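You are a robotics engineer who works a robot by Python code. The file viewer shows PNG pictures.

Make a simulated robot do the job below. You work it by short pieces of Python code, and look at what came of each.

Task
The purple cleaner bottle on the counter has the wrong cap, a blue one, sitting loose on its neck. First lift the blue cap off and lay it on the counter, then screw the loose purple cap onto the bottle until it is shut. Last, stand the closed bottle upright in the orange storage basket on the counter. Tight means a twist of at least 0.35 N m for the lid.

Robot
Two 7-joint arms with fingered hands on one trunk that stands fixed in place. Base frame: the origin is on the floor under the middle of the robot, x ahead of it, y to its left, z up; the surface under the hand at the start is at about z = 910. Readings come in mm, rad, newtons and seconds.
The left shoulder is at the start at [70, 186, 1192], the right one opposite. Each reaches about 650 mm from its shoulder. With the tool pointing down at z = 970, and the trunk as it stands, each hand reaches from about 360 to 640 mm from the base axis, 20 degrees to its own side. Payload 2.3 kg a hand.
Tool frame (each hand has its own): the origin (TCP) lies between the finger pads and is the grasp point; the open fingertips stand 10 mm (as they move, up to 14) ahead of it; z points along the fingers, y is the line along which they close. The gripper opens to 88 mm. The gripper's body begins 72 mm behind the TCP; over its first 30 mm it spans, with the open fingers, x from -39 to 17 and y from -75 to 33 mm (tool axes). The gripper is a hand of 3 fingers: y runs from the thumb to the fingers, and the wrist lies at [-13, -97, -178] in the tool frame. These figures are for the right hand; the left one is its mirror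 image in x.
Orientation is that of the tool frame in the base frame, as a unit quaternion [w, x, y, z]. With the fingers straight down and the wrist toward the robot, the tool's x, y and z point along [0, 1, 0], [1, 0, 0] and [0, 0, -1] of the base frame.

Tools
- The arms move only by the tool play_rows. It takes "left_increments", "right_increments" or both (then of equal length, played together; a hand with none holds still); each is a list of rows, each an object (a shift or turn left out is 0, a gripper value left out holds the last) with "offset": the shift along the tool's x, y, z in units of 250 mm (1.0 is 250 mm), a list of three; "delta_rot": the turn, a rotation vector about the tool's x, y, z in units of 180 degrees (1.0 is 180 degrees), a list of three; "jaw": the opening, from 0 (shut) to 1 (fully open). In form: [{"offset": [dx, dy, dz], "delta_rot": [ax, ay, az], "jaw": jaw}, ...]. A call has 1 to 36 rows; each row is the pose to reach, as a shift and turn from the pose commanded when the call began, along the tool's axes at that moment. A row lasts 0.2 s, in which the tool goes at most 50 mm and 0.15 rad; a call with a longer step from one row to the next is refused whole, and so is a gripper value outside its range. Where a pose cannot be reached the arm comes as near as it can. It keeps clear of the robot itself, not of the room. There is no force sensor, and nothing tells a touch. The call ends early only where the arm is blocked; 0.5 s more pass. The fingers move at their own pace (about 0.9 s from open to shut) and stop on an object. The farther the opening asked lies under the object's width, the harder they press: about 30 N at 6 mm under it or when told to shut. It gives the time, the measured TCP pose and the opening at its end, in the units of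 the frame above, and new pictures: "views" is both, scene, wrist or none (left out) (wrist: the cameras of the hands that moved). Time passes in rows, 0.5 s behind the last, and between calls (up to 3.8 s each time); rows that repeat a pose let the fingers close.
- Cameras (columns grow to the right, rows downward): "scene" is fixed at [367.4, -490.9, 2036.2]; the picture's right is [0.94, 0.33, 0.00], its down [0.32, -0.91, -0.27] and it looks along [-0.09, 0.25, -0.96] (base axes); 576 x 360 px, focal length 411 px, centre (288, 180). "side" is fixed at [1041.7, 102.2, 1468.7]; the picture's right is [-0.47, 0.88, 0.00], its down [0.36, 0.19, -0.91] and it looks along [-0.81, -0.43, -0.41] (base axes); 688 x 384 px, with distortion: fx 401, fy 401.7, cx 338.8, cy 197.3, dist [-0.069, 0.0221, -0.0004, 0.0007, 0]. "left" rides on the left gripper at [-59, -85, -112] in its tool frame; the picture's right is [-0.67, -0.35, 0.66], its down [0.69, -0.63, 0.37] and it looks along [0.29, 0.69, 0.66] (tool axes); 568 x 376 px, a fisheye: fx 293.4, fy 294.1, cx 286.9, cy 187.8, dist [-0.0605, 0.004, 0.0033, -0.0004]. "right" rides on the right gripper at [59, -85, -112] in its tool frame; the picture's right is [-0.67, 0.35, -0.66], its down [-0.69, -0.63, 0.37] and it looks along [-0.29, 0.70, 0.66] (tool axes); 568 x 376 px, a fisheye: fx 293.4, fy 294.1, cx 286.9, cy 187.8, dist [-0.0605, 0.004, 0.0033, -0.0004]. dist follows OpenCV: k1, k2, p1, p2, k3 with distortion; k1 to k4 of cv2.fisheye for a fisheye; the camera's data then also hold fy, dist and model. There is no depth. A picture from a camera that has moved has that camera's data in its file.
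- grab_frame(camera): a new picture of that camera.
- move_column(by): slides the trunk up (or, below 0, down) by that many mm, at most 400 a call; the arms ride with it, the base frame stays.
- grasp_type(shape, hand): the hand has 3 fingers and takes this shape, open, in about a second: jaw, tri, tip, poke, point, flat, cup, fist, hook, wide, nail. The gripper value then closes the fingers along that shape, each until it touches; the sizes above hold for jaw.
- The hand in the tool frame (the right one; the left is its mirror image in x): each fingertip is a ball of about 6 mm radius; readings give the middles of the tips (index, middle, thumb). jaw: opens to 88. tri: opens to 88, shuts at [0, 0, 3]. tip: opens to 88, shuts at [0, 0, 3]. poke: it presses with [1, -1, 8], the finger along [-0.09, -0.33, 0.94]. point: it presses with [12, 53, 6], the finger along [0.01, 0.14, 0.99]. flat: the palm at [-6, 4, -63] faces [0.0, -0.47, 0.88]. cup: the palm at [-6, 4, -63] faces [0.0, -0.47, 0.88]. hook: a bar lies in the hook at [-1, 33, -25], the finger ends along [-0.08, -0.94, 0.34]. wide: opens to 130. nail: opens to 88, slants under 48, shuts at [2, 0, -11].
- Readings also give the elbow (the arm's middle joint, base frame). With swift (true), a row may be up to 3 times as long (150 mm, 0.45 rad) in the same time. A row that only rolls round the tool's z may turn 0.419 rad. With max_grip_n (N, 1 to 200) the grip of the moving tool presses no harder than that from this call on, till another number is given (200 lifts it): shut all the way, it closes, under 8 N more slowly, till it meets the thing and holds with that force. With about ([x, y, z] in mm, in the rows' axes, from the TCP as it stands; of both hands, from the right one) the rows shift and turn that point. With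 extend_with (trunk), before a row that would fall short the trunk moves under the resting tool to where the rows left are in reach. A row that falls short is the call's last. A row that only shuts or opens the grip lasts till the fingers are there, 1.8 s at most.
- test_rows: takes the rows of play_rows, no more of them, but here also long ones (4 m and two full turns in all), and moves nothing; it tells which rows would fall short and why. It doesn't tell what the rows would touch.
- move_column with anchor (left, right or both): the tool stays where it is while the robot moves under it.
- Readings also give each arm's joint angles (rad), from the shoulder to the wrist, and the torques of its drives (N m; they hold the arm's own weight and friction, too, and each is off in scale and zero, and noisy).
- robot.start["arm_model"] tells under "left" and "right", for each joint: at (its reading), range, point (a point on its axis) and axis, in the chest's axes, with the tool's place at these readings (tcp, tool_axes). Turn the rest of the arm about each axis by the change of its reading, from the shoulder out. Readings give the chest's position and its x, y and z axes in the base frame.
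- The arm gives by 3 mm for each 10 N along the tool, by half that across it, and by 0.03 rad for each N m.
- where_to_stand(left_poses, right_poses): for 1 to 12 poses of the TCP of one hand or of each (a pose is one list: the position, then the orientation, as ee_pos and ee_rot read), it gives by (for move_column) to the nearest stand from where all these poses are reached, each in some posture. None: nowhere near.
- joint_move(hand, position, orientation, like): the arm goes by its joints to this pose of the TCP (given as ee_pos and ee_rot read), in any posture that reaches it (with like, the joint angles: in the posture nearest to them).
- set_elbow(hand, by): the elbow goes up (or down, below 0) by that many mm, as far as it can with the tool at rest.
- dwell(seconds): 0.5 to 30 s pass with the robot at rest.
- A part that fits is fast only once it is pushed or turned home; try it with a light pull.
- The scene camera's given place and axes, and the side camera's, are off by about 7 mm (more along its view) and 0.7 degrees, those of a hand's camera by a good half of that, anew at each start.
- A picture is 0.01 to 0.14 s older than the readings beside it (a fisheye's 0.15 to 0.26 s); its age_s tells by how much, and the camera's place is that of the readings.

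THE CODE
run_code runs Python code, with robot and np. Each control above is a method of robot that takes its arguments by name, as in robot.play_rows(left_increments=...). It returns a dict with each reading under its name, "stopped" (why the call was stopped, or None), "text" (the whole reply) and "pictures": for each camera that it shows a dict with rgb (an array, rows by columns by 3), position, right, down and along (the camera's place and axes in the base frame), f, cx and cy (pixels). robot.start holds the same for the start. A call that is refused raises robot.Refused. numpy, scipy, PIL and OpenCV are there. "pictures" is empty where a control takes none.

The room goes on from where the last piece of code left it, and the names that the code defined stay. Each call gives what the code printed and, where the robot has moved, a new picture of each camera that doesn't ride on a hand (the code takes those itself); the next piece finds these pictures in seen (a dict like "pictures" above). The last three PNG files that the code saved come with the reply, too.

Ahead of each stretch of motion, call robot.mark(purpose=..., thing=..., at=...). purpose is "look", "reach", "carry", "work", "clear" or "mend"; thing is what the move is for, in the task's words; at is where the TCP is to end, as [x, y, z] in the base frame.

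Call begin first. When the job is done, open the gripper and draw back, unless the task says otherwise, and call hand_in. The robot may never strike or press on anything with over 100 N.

Request:
begin()

```text
The code runs in /workdir/runs/start0.
time_s: 0.0
left_ee_pos: [275.2, -51.5, 1274.1]
left_ee_rot: [-0.001, 0.707, 0.708, -0.001]
left_gripper_width: 87.6
left_shape: jaw
left_fingertips: [[-5.2, 49.0, 1.5], [9.3, 49.5, 2.6], [0.3, -50.0, 1.1]]
left_joint angles: [2.723, 0.033, 1.621, 1.478, 2.07, 1.676, -1.656]
left_joint torques: [2.44, 2.68, 1.4, -2.0, -0.35, -0.12, -0.01]
left_elbow: [162.1, 170.4, 1402.7]
right_ee_pos: [296.7, -342.8, 1308.0]
right_ee_rot: [-0.002, 0.707, 0.707, 0.0]
right_gripper_width: 87.4
right_shape: jaw
right_fingertips: [[5.3, 49.7, 2.2], [-9.1, 48.7, 3.0], [-0.8, -50.3, 1.3]]
right_joint angles: [2.951, -0.178, -1.271, 1.44, -2.3, 1.55, 1.998]
right_joint torques: [2.13, -1.77, -0.95, -2.71, 0.25, -0.06, 0.02]
right_elbow: [120.4, -168.9, 1418.7]
trunk travel left (down, up): [-750.0, 90.0]
chest position: [4.8, -3.9, 1192.8]
chest axes: [[1.0, 0.0004, -0.0026], [-0.0004, 1.0, 0.0019], [0.0026, -0.0019, 1.0]]
at 0 s; pictures: scene, side
```

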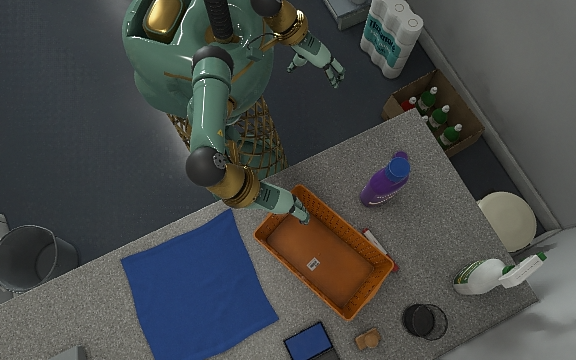

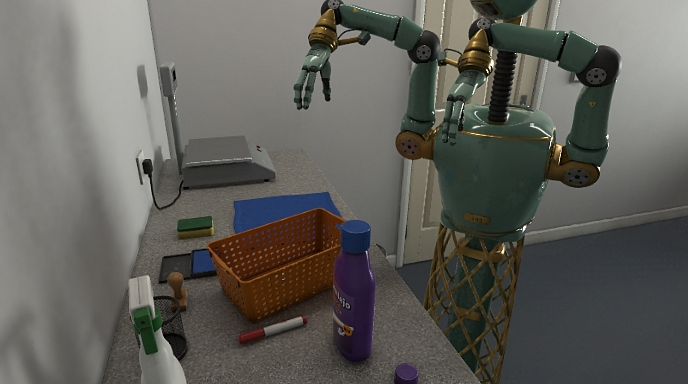

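```python
from PIL import Image
import cv2, json
print(robot.start.keys())
for k,v in robot.start['pictures'].items():
    print(k,{a:(b if a!='rgb' else b.shape) for a,b in v.items()})
print(json.dumps(robot.start['arm_model'],default=str)[:4000])
P=robot.start['pictures']
def save(name,rgb,box=None,s=3):
    im=Image.fromarray(np.asarray(rgb).astype(np.uint8))
    if box: im=im.crop(box)
    im=im.resize((int(im.width*s),int(im.height*s)),Image.LANCZOS)
    im.save(name)
save('a.png',P['scene']['rgb'],(230,80,576,360),4)
save('b.png',P['side']['rgb'],(150,180,500,384),4)
```

```text
dict_keys(['stopped', 'text', 'time_s', 'left_ee_pos', 'left_ee_rot', 'left_gripper_width', 'left_shape', 'left_fingertips', 'left_joint angles', 'left_joint torques', 'left_elbow', 'right_ee_pos', 'right_ee_rot', 'right_gripper_width', 'right_shape', 'right_fingertips', 'right_joint angles', 'right_joint torques', 'right_elbow', 'trunk travel left (down, up)', 'chest position', 'chest axes', 'pictures', 'arm_model'])
scene {'position': array([ 367.4, -490.9, 2036.2]), 'right': array([0.945 , 0.3272, 0.    ]), 'down': array([ 0.3151, -0.9101, -0.2693]), 'along': array([-0.0881,  0.2545, -0.9631]), 'f': 411.4, 'cx': 288.0, 'cy': 180.0, 'age_s': 0.068, 'rgb': (360, 576, 3)}
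right {'position': array([ 214.1, -283.4, 1419.5]), 'right': array([ 0.3494, -0.6711,  0.6539]), 'down': array([-0.6312, -0.6843, -0.365 ]), 'along': array([ 0.6924, -0.2852, -0.6627]), 'f': 293.4, 'cx': 286.9, 'cy': 187.8, 'fy': 294.1, 'dist': array([-0.0605,  0.004 ,  0.0033, -0.0004]), 'model': 'fisheye', 'age_s': 0.248, 'rgb': (376, 568, 3)}
left {'position': array([ 188.7, -111.2, 1386.2]), 'right': array([-0.3482, -0.6683, -0.6573]), 'down': array([-0.6309,  0.6857, -0.3631]), 'along': array([ 0.6934,  0.2883, -0.6604]), 'f': 293.4, 'cx': 286.9, 'cy': 187.8, 'fy': 294.1, 'dist': array([-0.0605,  0.004 ,  0.0033, -0.0004]), 'model': 'fisheye', 'age_s': 0.2, 'rgb': (376, 568, 3)}
side {'position': array([1041.7,  102.2, 1468.7]), 'right': array([-0.4669,  0.8843,  0.    ]), 'down': array([ 0.3589,  0.1895, -0.9139]), 'along': array([-0.8082, -0.4267, -0.4059]), 'f': 401.0, 'cx': 338.8, 'cy': 197.3, 'fy': 401.7, 'dist': array([-0.069 ,  0.0221, -0.0004,  0.0007,  0.    ]), 'model': 'radial', 'age_s': 0.073, 'rgb': (384, 688, 3)}
{"left": {"at": [2.72289, 0.03299, 1.62124, 1.47812, 2.06961, 1.67534, -1.65667], "range": [[-1.15192, 2.96706], [-0.40143, 2.56563], [-2.56563, 2.56563], [0.03491, 2.51327], [-2.86234, 2.86234], [-2.00713, 2.00713], [-3.00197, 3.00197]], "point": [[66.9, 134.5, -0.4], [66.9, 188.2, -0.5], [94.6, 190.6, 62.3], [158.6, 173.2, 209.9], [168.2, 109.1, 240.0], [168.9, -33.1, 259.6], [202.2, -33.2, 215.8]], "axis": [[0.0, -1.0, 0.0019], [-0.9147, 0.0008, 0.4042], [-0.404, -0.0348, -0.9141], [0.9142, -0.0511, -0.4021], [-0.0048, 0.9906, -0.1368], [0.7932, 0.0871, 0.6027], [-0.6051, 0.0017, 0.7961]], "slides": [false, false, false, false, false, false, false], "tcp": [266.5, -46.2, 82.2], "tool_axes": [[-0.0001, 1.0, -0.0022], [1.0, 0.0001, 0.0042], [0.0042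, -0.0022, -1.0]]}, "right": {"at": [2.95065, -0.17733, -1.2706, 1.44042, -2.30069, 1.5495, 1.99858], "range": [[-1.15192, 2.96706], [-0.40143, 2.56563], [-2.56563, 2.56563], [0.03491, 2.51327], [-2.86234, 2.86234], [-2.00713, 2.00713], [-3.00197, 3.00197]], "point": [[66.9, -130.0, 0.1], [66.9, -183.7, 0.2], [79.5, -171.5, 66.6], [116.5, -164.5, 224.0], [142.9, -219.1, 261.7], [192.2, -349.6, 295.7], [225.5, -349.7, 251.9]], "axis": [[0.0, -1.0, 0.0019], [0.9823, -0.0004, -0.1872], [0.1843, 0.1783, 0.9666], [0.9286, 0.2907, -0.2306], [0.3433, -0.9089, 0.2366], [0.7242, 0.4166, 0.5495], [0.6052, -0.002, -0.796]], "slides": [false, false, false, false, false, false, false], "tcp": [289.8, -337.4, 118.2], "tool_axes": [[-0.0003, 1.0, -0.0028], [1.0, 0.0003, 0.0043], [0.0043, -0.0028, -1.0]]}}
at 0 s; pictures: a.png, b.png
```

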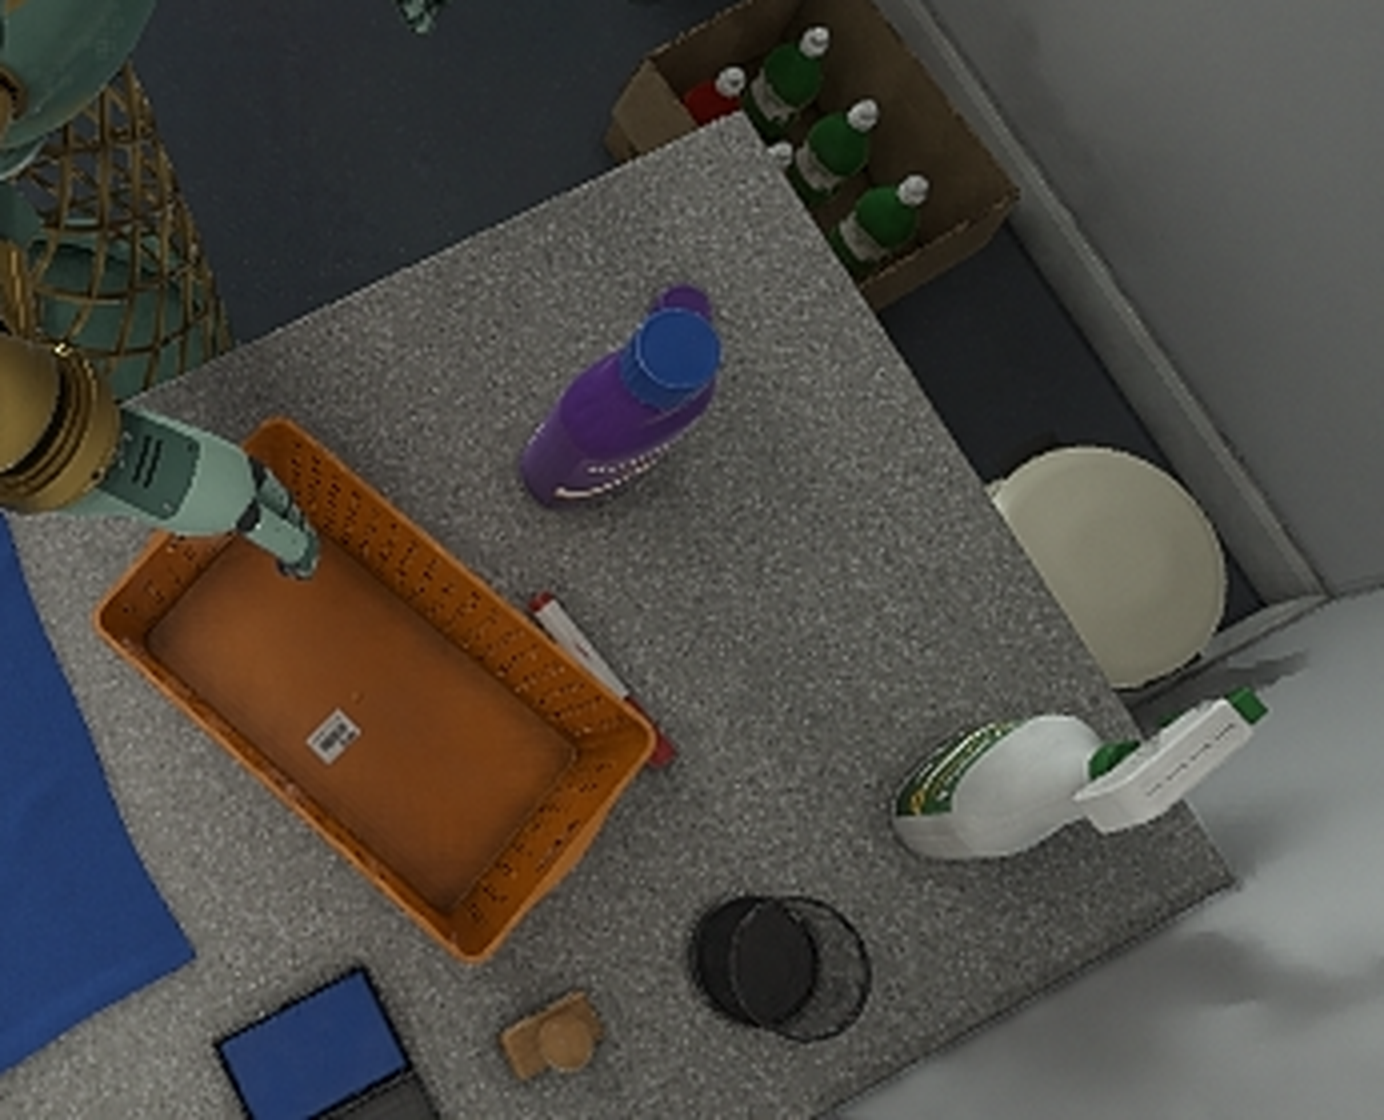

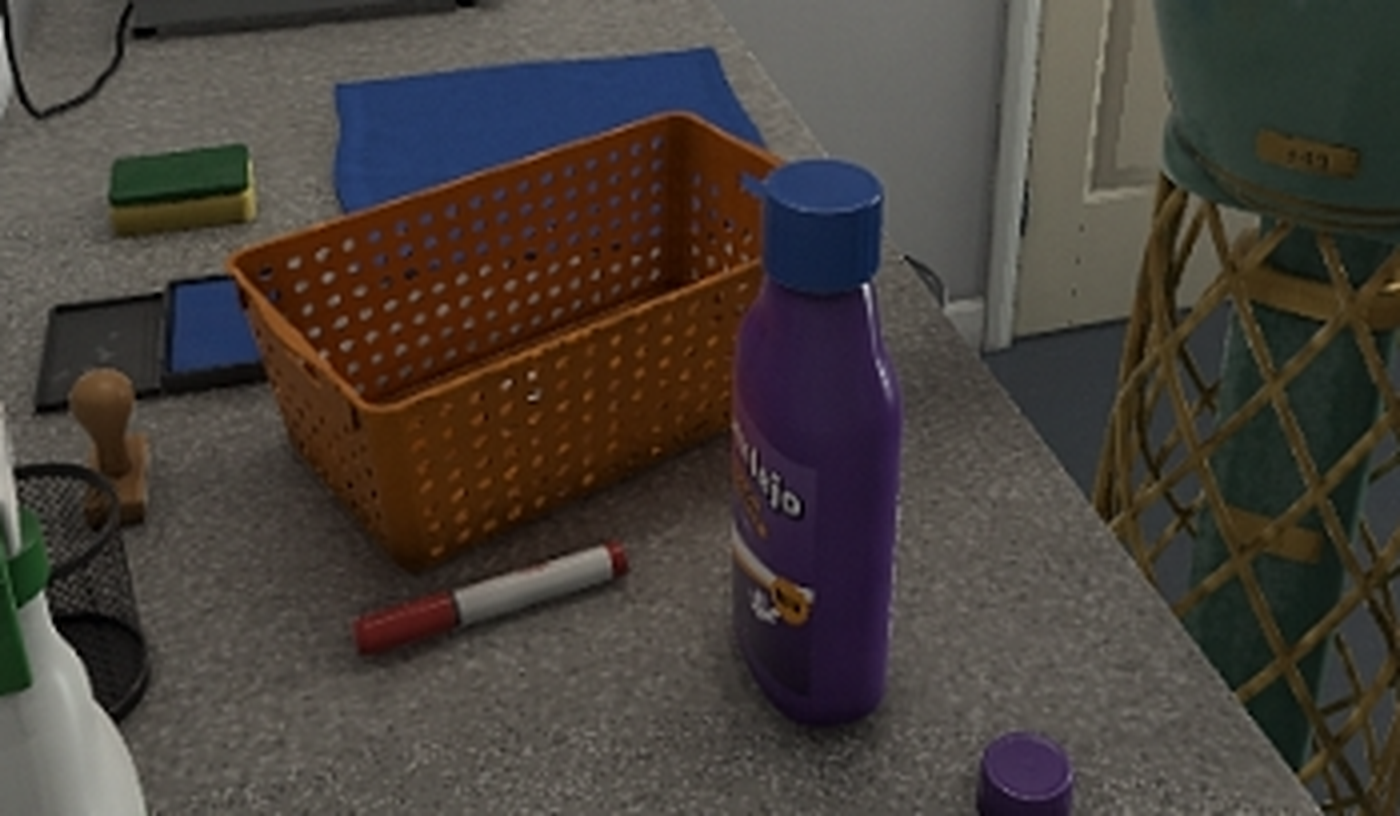

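```python
from scipy.spatial.transform import Rotation as Rot
from scipy.optimize import least_squares
np.set_printoptions(precision=3,suppress=True,linewidth=160)
def K(c): return np.array([[c['f'],0,c['cx']],[0,c.get('fy',c['f']),c['cy']],[0,0,1.]])
def Rc(c):
    M=np.array([c['right'],c['down'],c['along']],float); u,_,vt=np.linalg.svd(M); return u@vt
def ray(c,u,v):
    p=np.array([[[u,v]]],float)
    m=c.get('model')
    if m=='fisheye': n=cv2.fisheye.undistortPoints(p,K(c),np.array(c['dist'],float))[0,0]
    elif m: n=cv2.undistortPoints(p,K(c),np.array(c['dist'],float))[0,0]
    else: n=np.array([(u-c['cx'])/c['f'],(v-c['cy'])/c['f']])
    d=Rc(c).T@np.array([n[0],n[1],1.]); return np.array(c['position'],float),d/np.linalg.norm(d)
def proj(c,X):
    X=np.atleast_2d(np.array(X,float)); q=(X-c['position'])@Rc(c).T
    m=c.get('model')
    if m=='fisheye':
        r=np.hypot(q[:,0],q[:,1]); th=np.arctan2(r,q[:,2]); k=c['dist']
        td=th*(1+k[0]*th**2+k[1]*th**4+k[2]*th**6+k[3]*th**8)
        x=td*q[:,0]/np.maximum(r,1e-9); y=td*q[:,1]/np.maximum(r,1e-9)
    else:
        x=q[:,0]/q[:,2]; y=q[:,1]/q[:,2]
        if m:
            k1,k2,p1,p2,k3=c['dist']; r2=x*x+y*y; f=1+k1*r2+k2*r2**2+k3*r2**3
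            x,y=x*f+2*p1*x*y+p2*(r2+2*x*x), y*f+p1*(r2+2*y*y)+2*p2*x*y
    return np.stack([c['f']*x+c['cx'],c.get('fy',c['f'])*y+c['cy']],1)
def onz(c,u,v,z):
    o,d=ray(c,u,v); return o+d*(z-o[2])/d[2]
def tri(obs):
    A=np.zeros((3,3));b=np.zeros(3)
    rs=[ray(*o) for o in obs]
    for o,d in rs:
        M=np.eye(3)-np.outer(d,d);A+=M;b+=M@o
    X=np.linalg.solve(A,b)
    return X,[np.linalg.norm(np.cross(X-o,d)) for o,d in rs]
sc,sd=P['scene'],P['side']
A=lambda x,y:(230+(x+.5)/4-.5,80+(y+.5)/4-.5)
B=lambda x,y:(150+(x+.5)/4-.5,180+(y+.5)/4-.5)
print('blue top',tri([(sc,*A(678,349)),(sd,*B(824,186))]))
print('purple top',tri([(sc,*A(686,306)),(sd,*B(1026,766))]))
print('basket corners')
for a,b in [((272,420),None),((97,617),(680,115)),((470,960),(230,262)),((655,738),(375,408))]:
    if b: print(tri([(sc,*A(*a)),(sd,*B(*b))]))
print('pen',tri([(sc,*A(540,600)),(sd,*B(620,556))]),tri([(sc,*A(665,758)),(sd,*B(362,634))]))
print('cloth',tri([(sc,122,258),(sd,*B(712,48))]),tri([(sc,*A(193,957)),(sd,*B(340,215))]))
for p in [(740,112),(1235,880),(130,395),(820,1115)]: print('edge',onz(sc,*A(*p),910))
save('a.png',P['left']['rgb'],None,2)
save('b.png',P['right']['rgb'],None,2)
```

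```text
blue top (array([ 511.703, -147.296, 1156.597]), [np.float64(0.9723457414452792), np.float64(0.9723457414452682)])
purple top (array([548.283, -26.512, 924.636]), [np.float64(1.8157848169917827), np.float64(1.8157848169917357)])
basket corners
(array([ 239.127, -379.54 , 1021.975]), [np.float64(1.7912291317608977), np.float64(1.7912291317608442)])
(array([ 515.871, -498.057, 1024.473]), [np.float64(0.12840149105775492), np.float64(0.12840149105788462)])
(array([ 583.887, -339.847, 1026.389]), [np.float64(0.147475015263682), np.float64(0.14747501526367082)])
pen (array([ 508.742, -258.679,  914.958]), [np.float64(0.7689492047822727), np.float64(0.7689492047823843)]) (array([ 616.839, -334.373,  918.706]), [np.float64(0.0731160371544277), np.float64(0.07311603715471084)])
cloth (array([ -89.106, -543.49 ,  911.752]), [np.float64(3.652670802375432), np.float64(3.65267080237557)]) (array([ 364.983, -555.513,  964.941]), [np.float64(3.884367672859466), np.float64(3.884367672859269)])
edge [548.586 142.844 910.   ]
edge [ 993.158 -286.53   910.   ]
edge [ 193.225 -212.868  910.   ]
edge [ 769.256 -515.406  910.   ]
at 0 s; pictures: a.png, b.png
```

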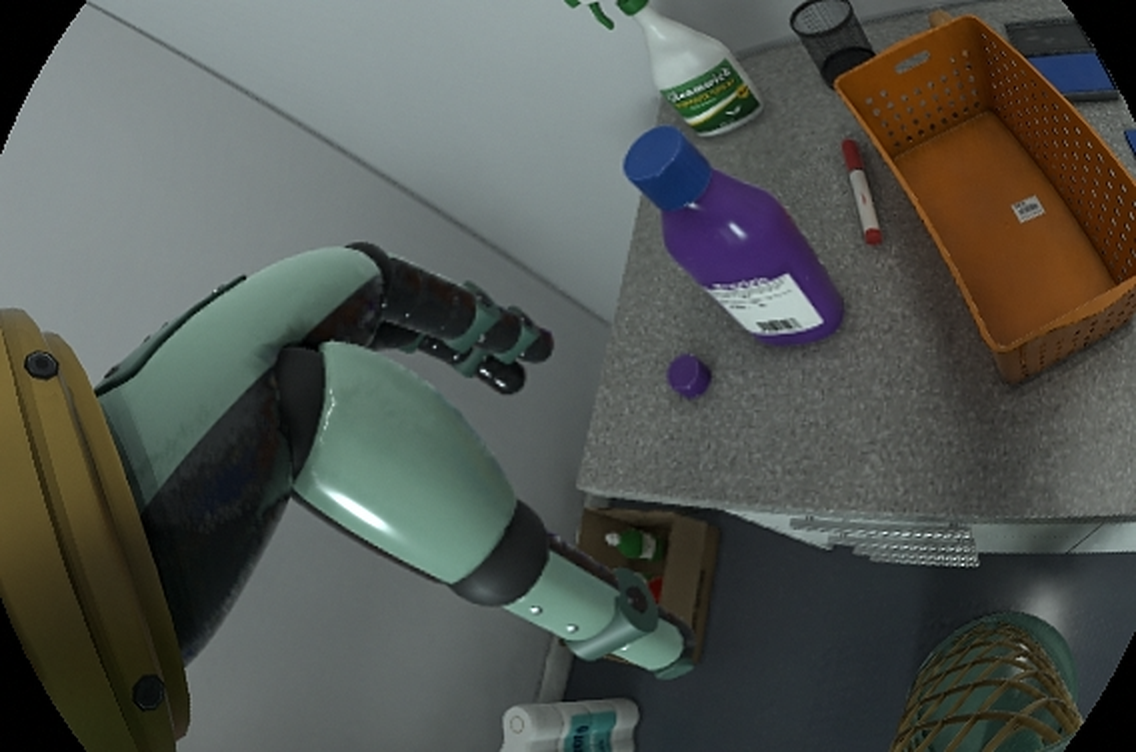

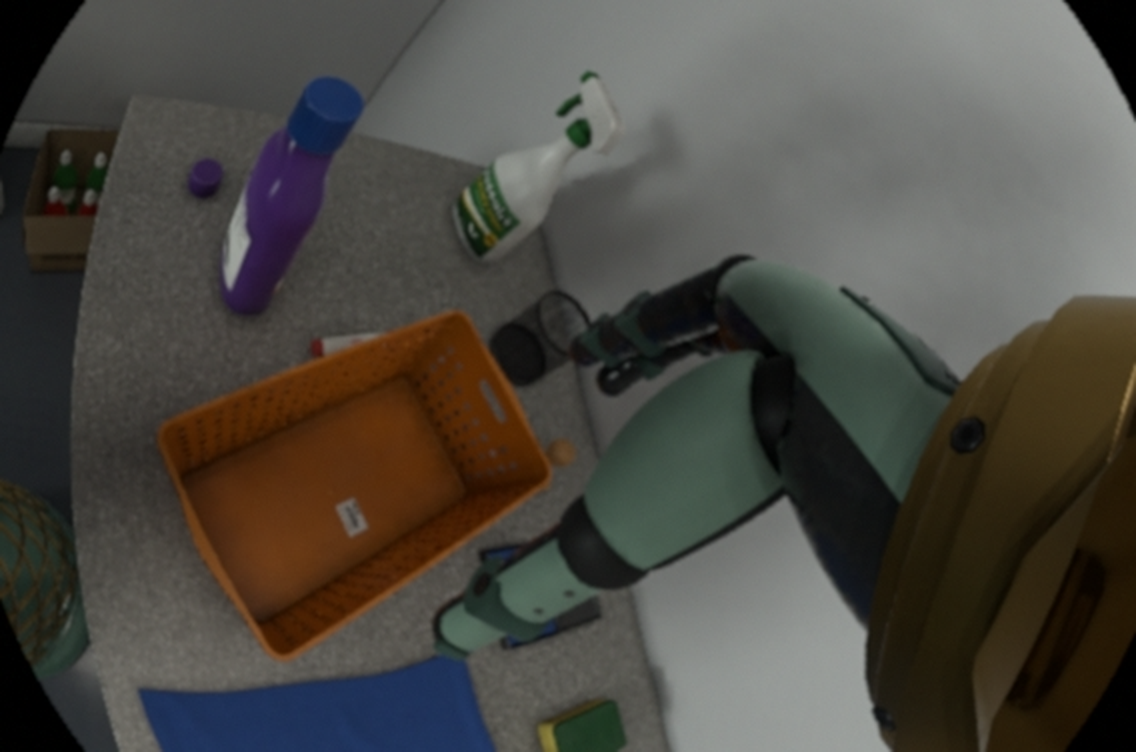

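```python
def grab(c):
    r=robot.grab_frame(camera=c)
    return r['pictures'][c]
def avg(c,n=6):
    fs=[grab(c) for _ in range(n)]
    d=dict(fs[-1]); d['rgb']=np.mean([f['rgb'].astype(float) for f in fs],0); return d
C0={c:avg(c) for c in ['scene','side','left','right']}
def zoom(rgb,box,s,gain=1.0,grid=10):
    from PIL import ImageDraw
    a=np.clip(np.asarray(rgb,float)*gain,0,255).astype(np.uint8)
    im=Image.fromarray(a).crop(box); im=im.resize((im.width*s,im.height*s),Image.BICUBIC)
    d=ImageDraw.Draw(im)
    if grid:
        for x in range((box[0]//grid+1)*grid,box[2],grid):
            X=(x-box[0]+.5)*s; d.line([X,0,X,6],fill='yellow'); d.text((X-8,7),str(x),fill='yellow')
        for y in range((box[1]//grid+1)*grid,box[3],grid):
            Y=(y-box[1]+.5)*s; d.line([0,Y,6,Y],fill='yellow'); d.text((8,Y-5),str(y),fill='yellow')
    return im
def hcat(ims):
    W=sum(i.width for i in ims);H=max(i.height for i in ims);o=Image.new('RGB',(W,H));x=0
    for i in ims:o.paste(i,(x,0));x+=i.width
    return o
zoom(C0['left']['rgb'],(295,50,435,210),7,1.5).save('a.png')
zoom(C0['right']['rgb'],(80,25,200,170),7,1.8).save('b.png')
hcat([zoom(C0['side']['rgb'],(320,210,430,384),6,1.8),zoom(C0['scene']['rgb'],(350,140,420,220),10,1.6)]).save('c.png')
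```

```text
at 0 s; pictures: a.png, b.png, c.png
```

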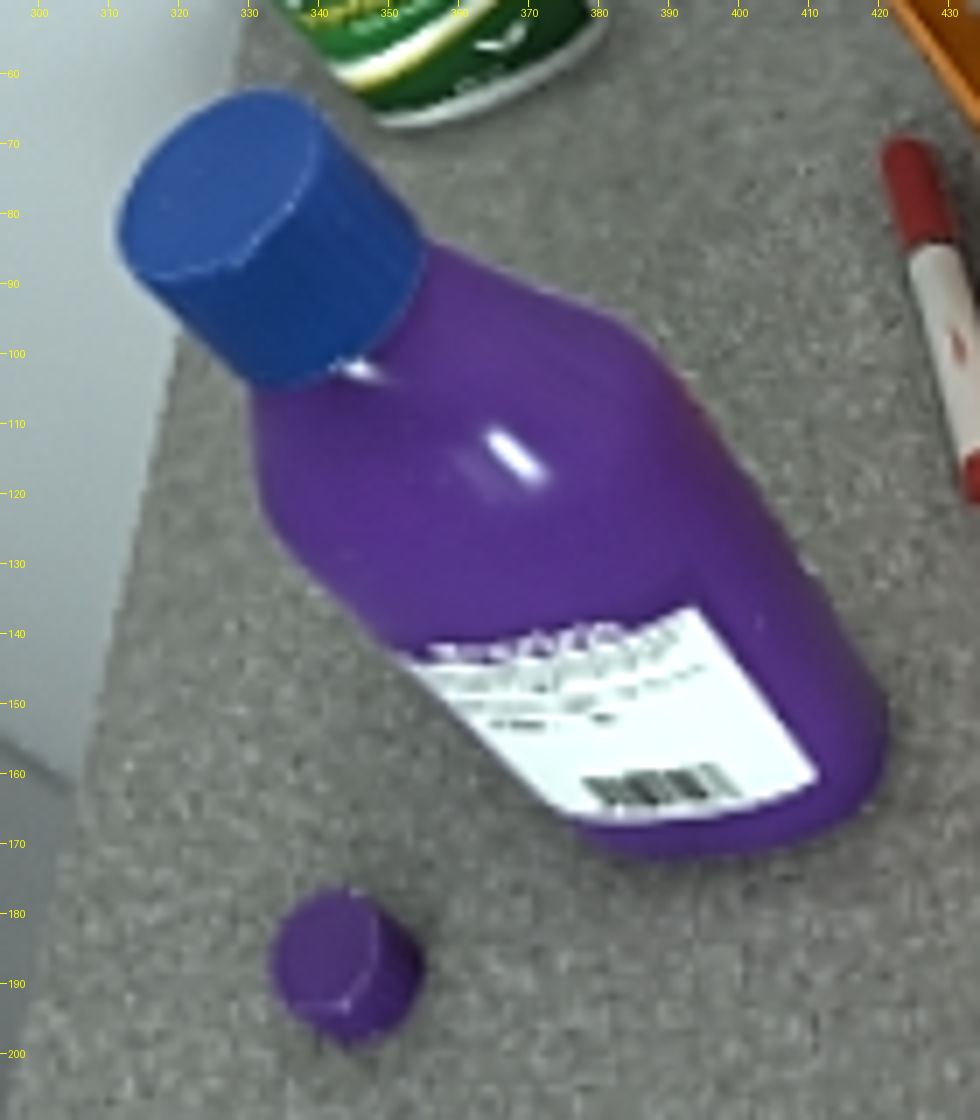

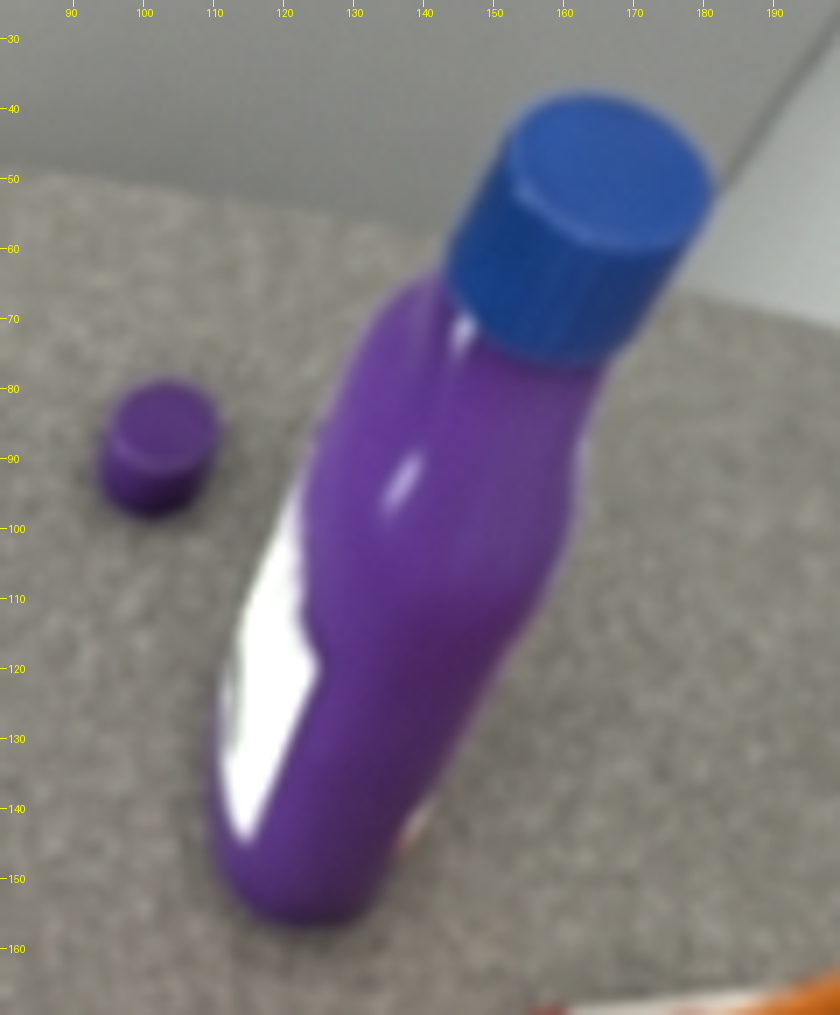

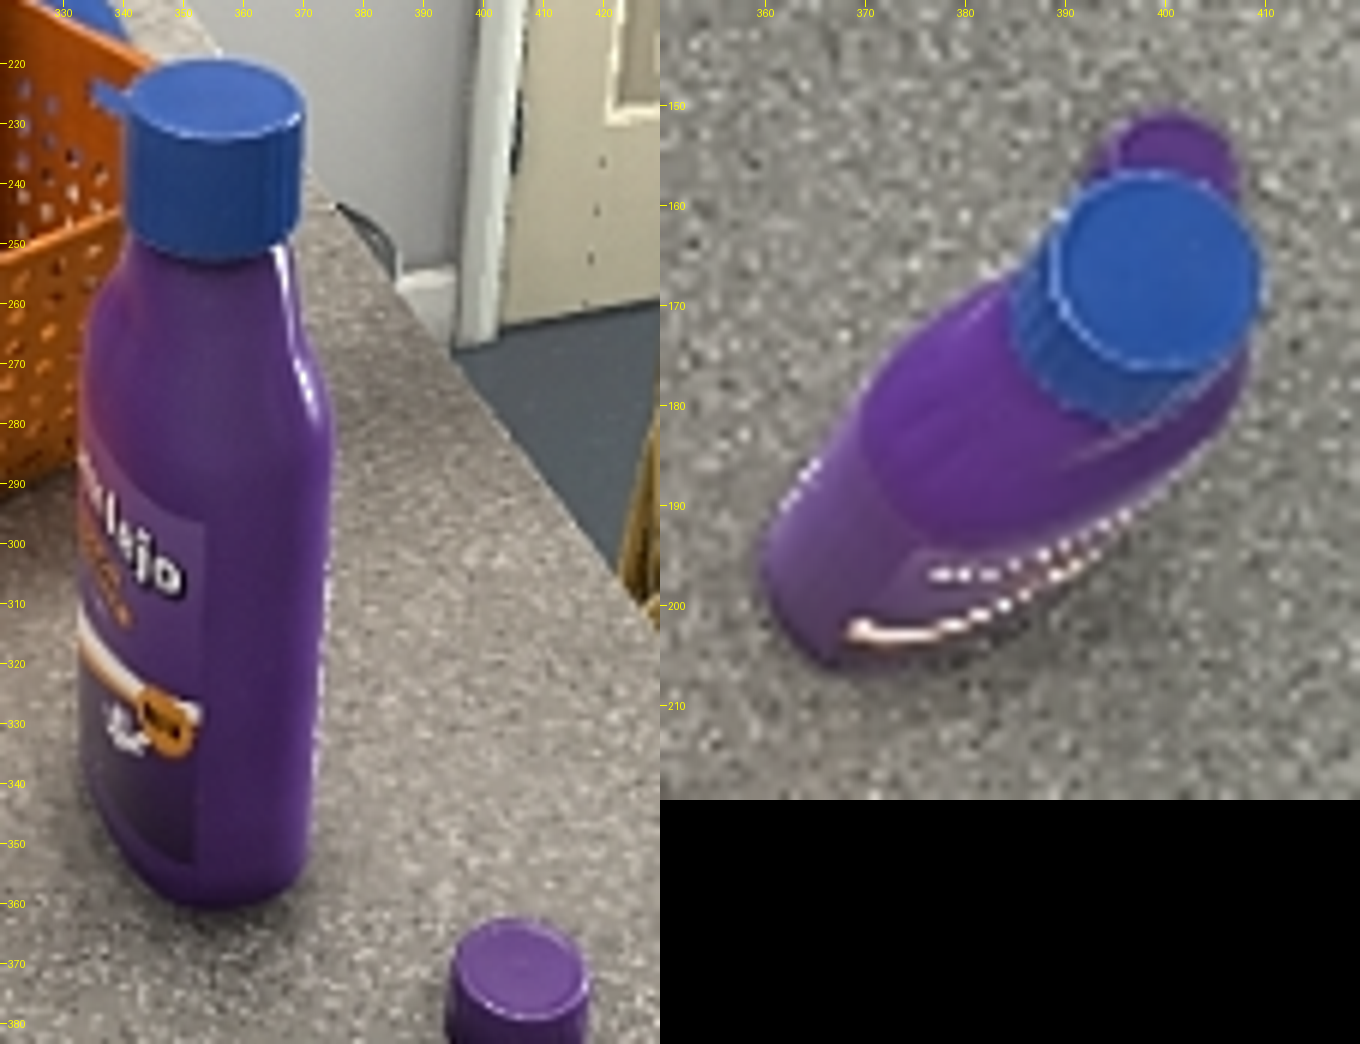

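```python
zoom(C0['left']['rgb'],(400,0,568,200),6,1.3).save('a.png')
zoom(C0['right']['rgb'],(60,140,310,340),5,1.8).save('b.png')
hcat([zoom(C0['scene']['rgb'],(245,175,410,330),7,1.6)]).save('c.png')
```

```text
at 0 s; pictures: a.png, b.png, c.png
```

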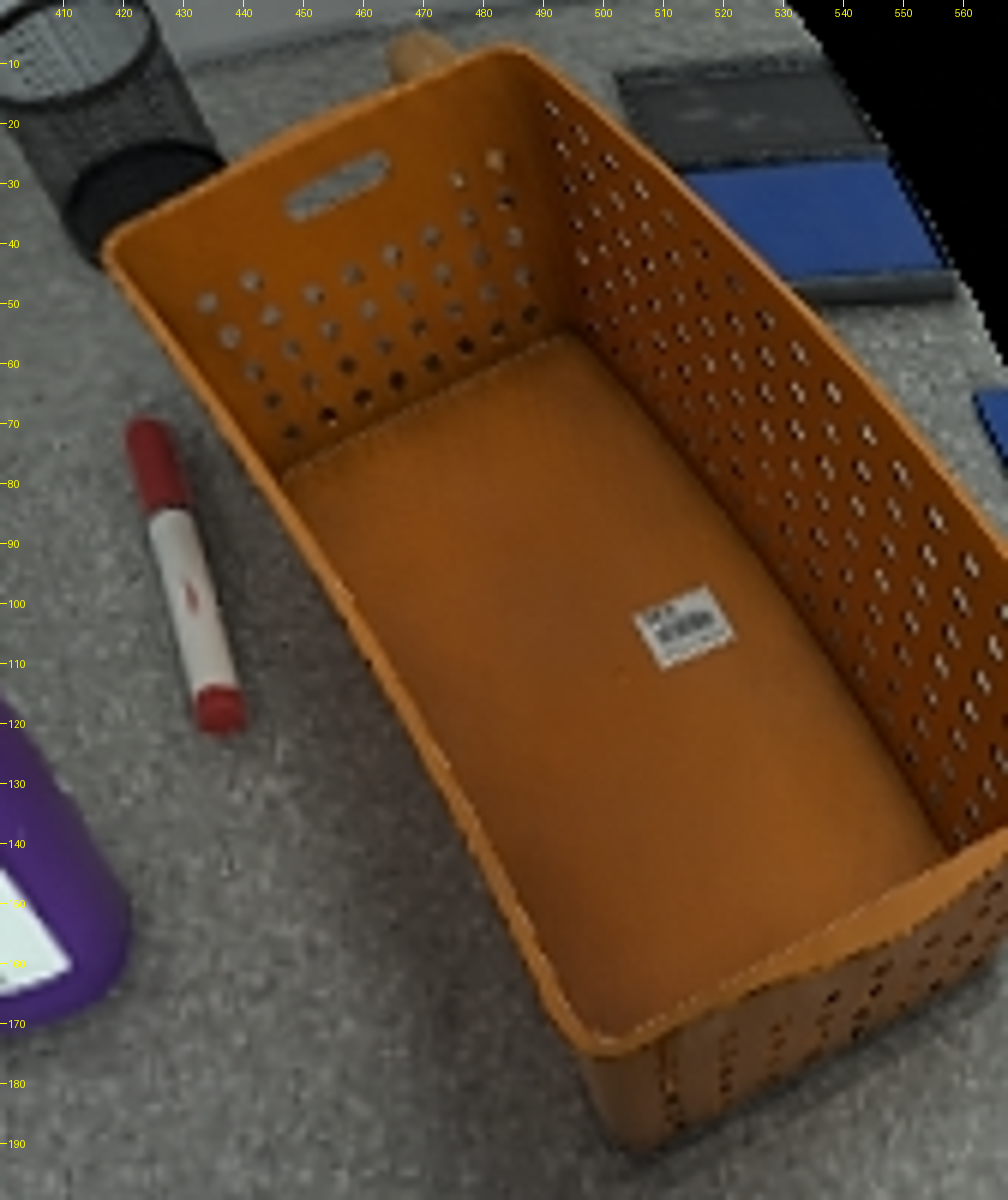

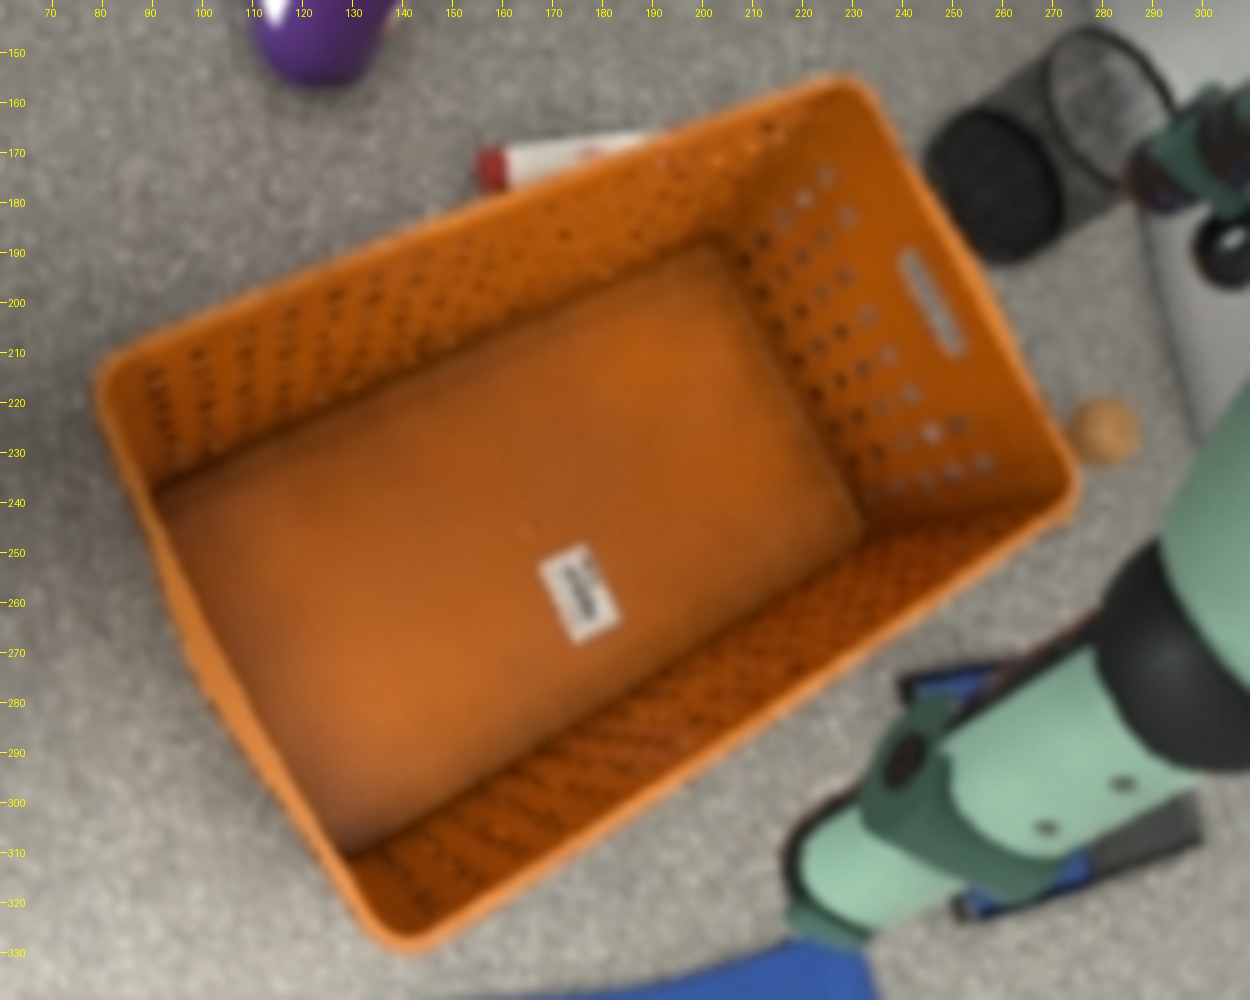

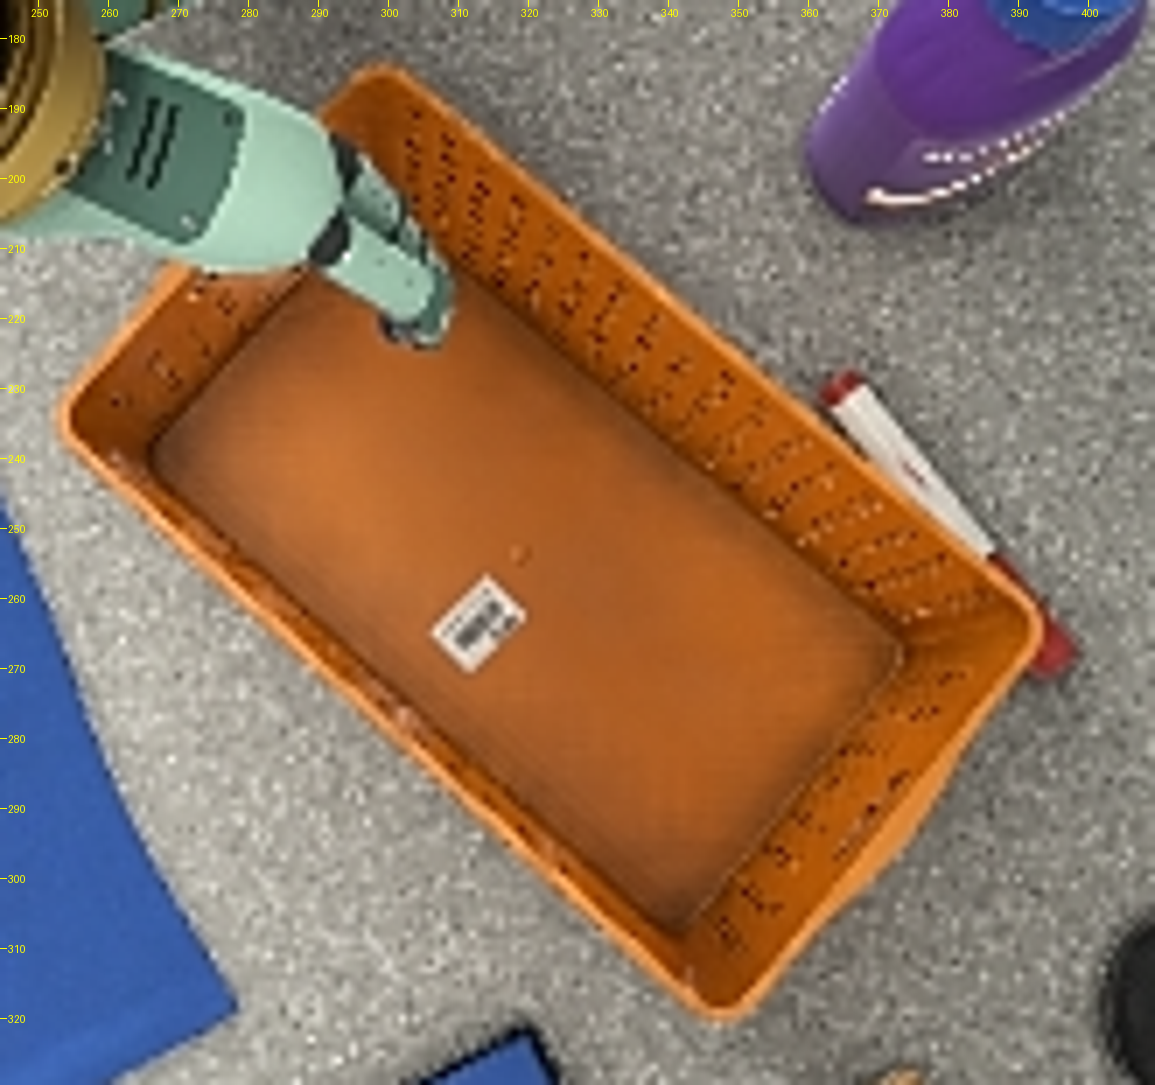

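```python
zoom(C0['side']['rgb'],(150,185,360,355),6,1.8).save('a.png')
zoom(C0['side']['rgb'],(270,0,640,200),4,1.6,20).save('b.png')
zoom(C0['scene']['rgb'],(170,0,370,240),5,1.6,20).save('c.png')
```

```text
at 0 s; pictures: a.png, b.png, c.png
```

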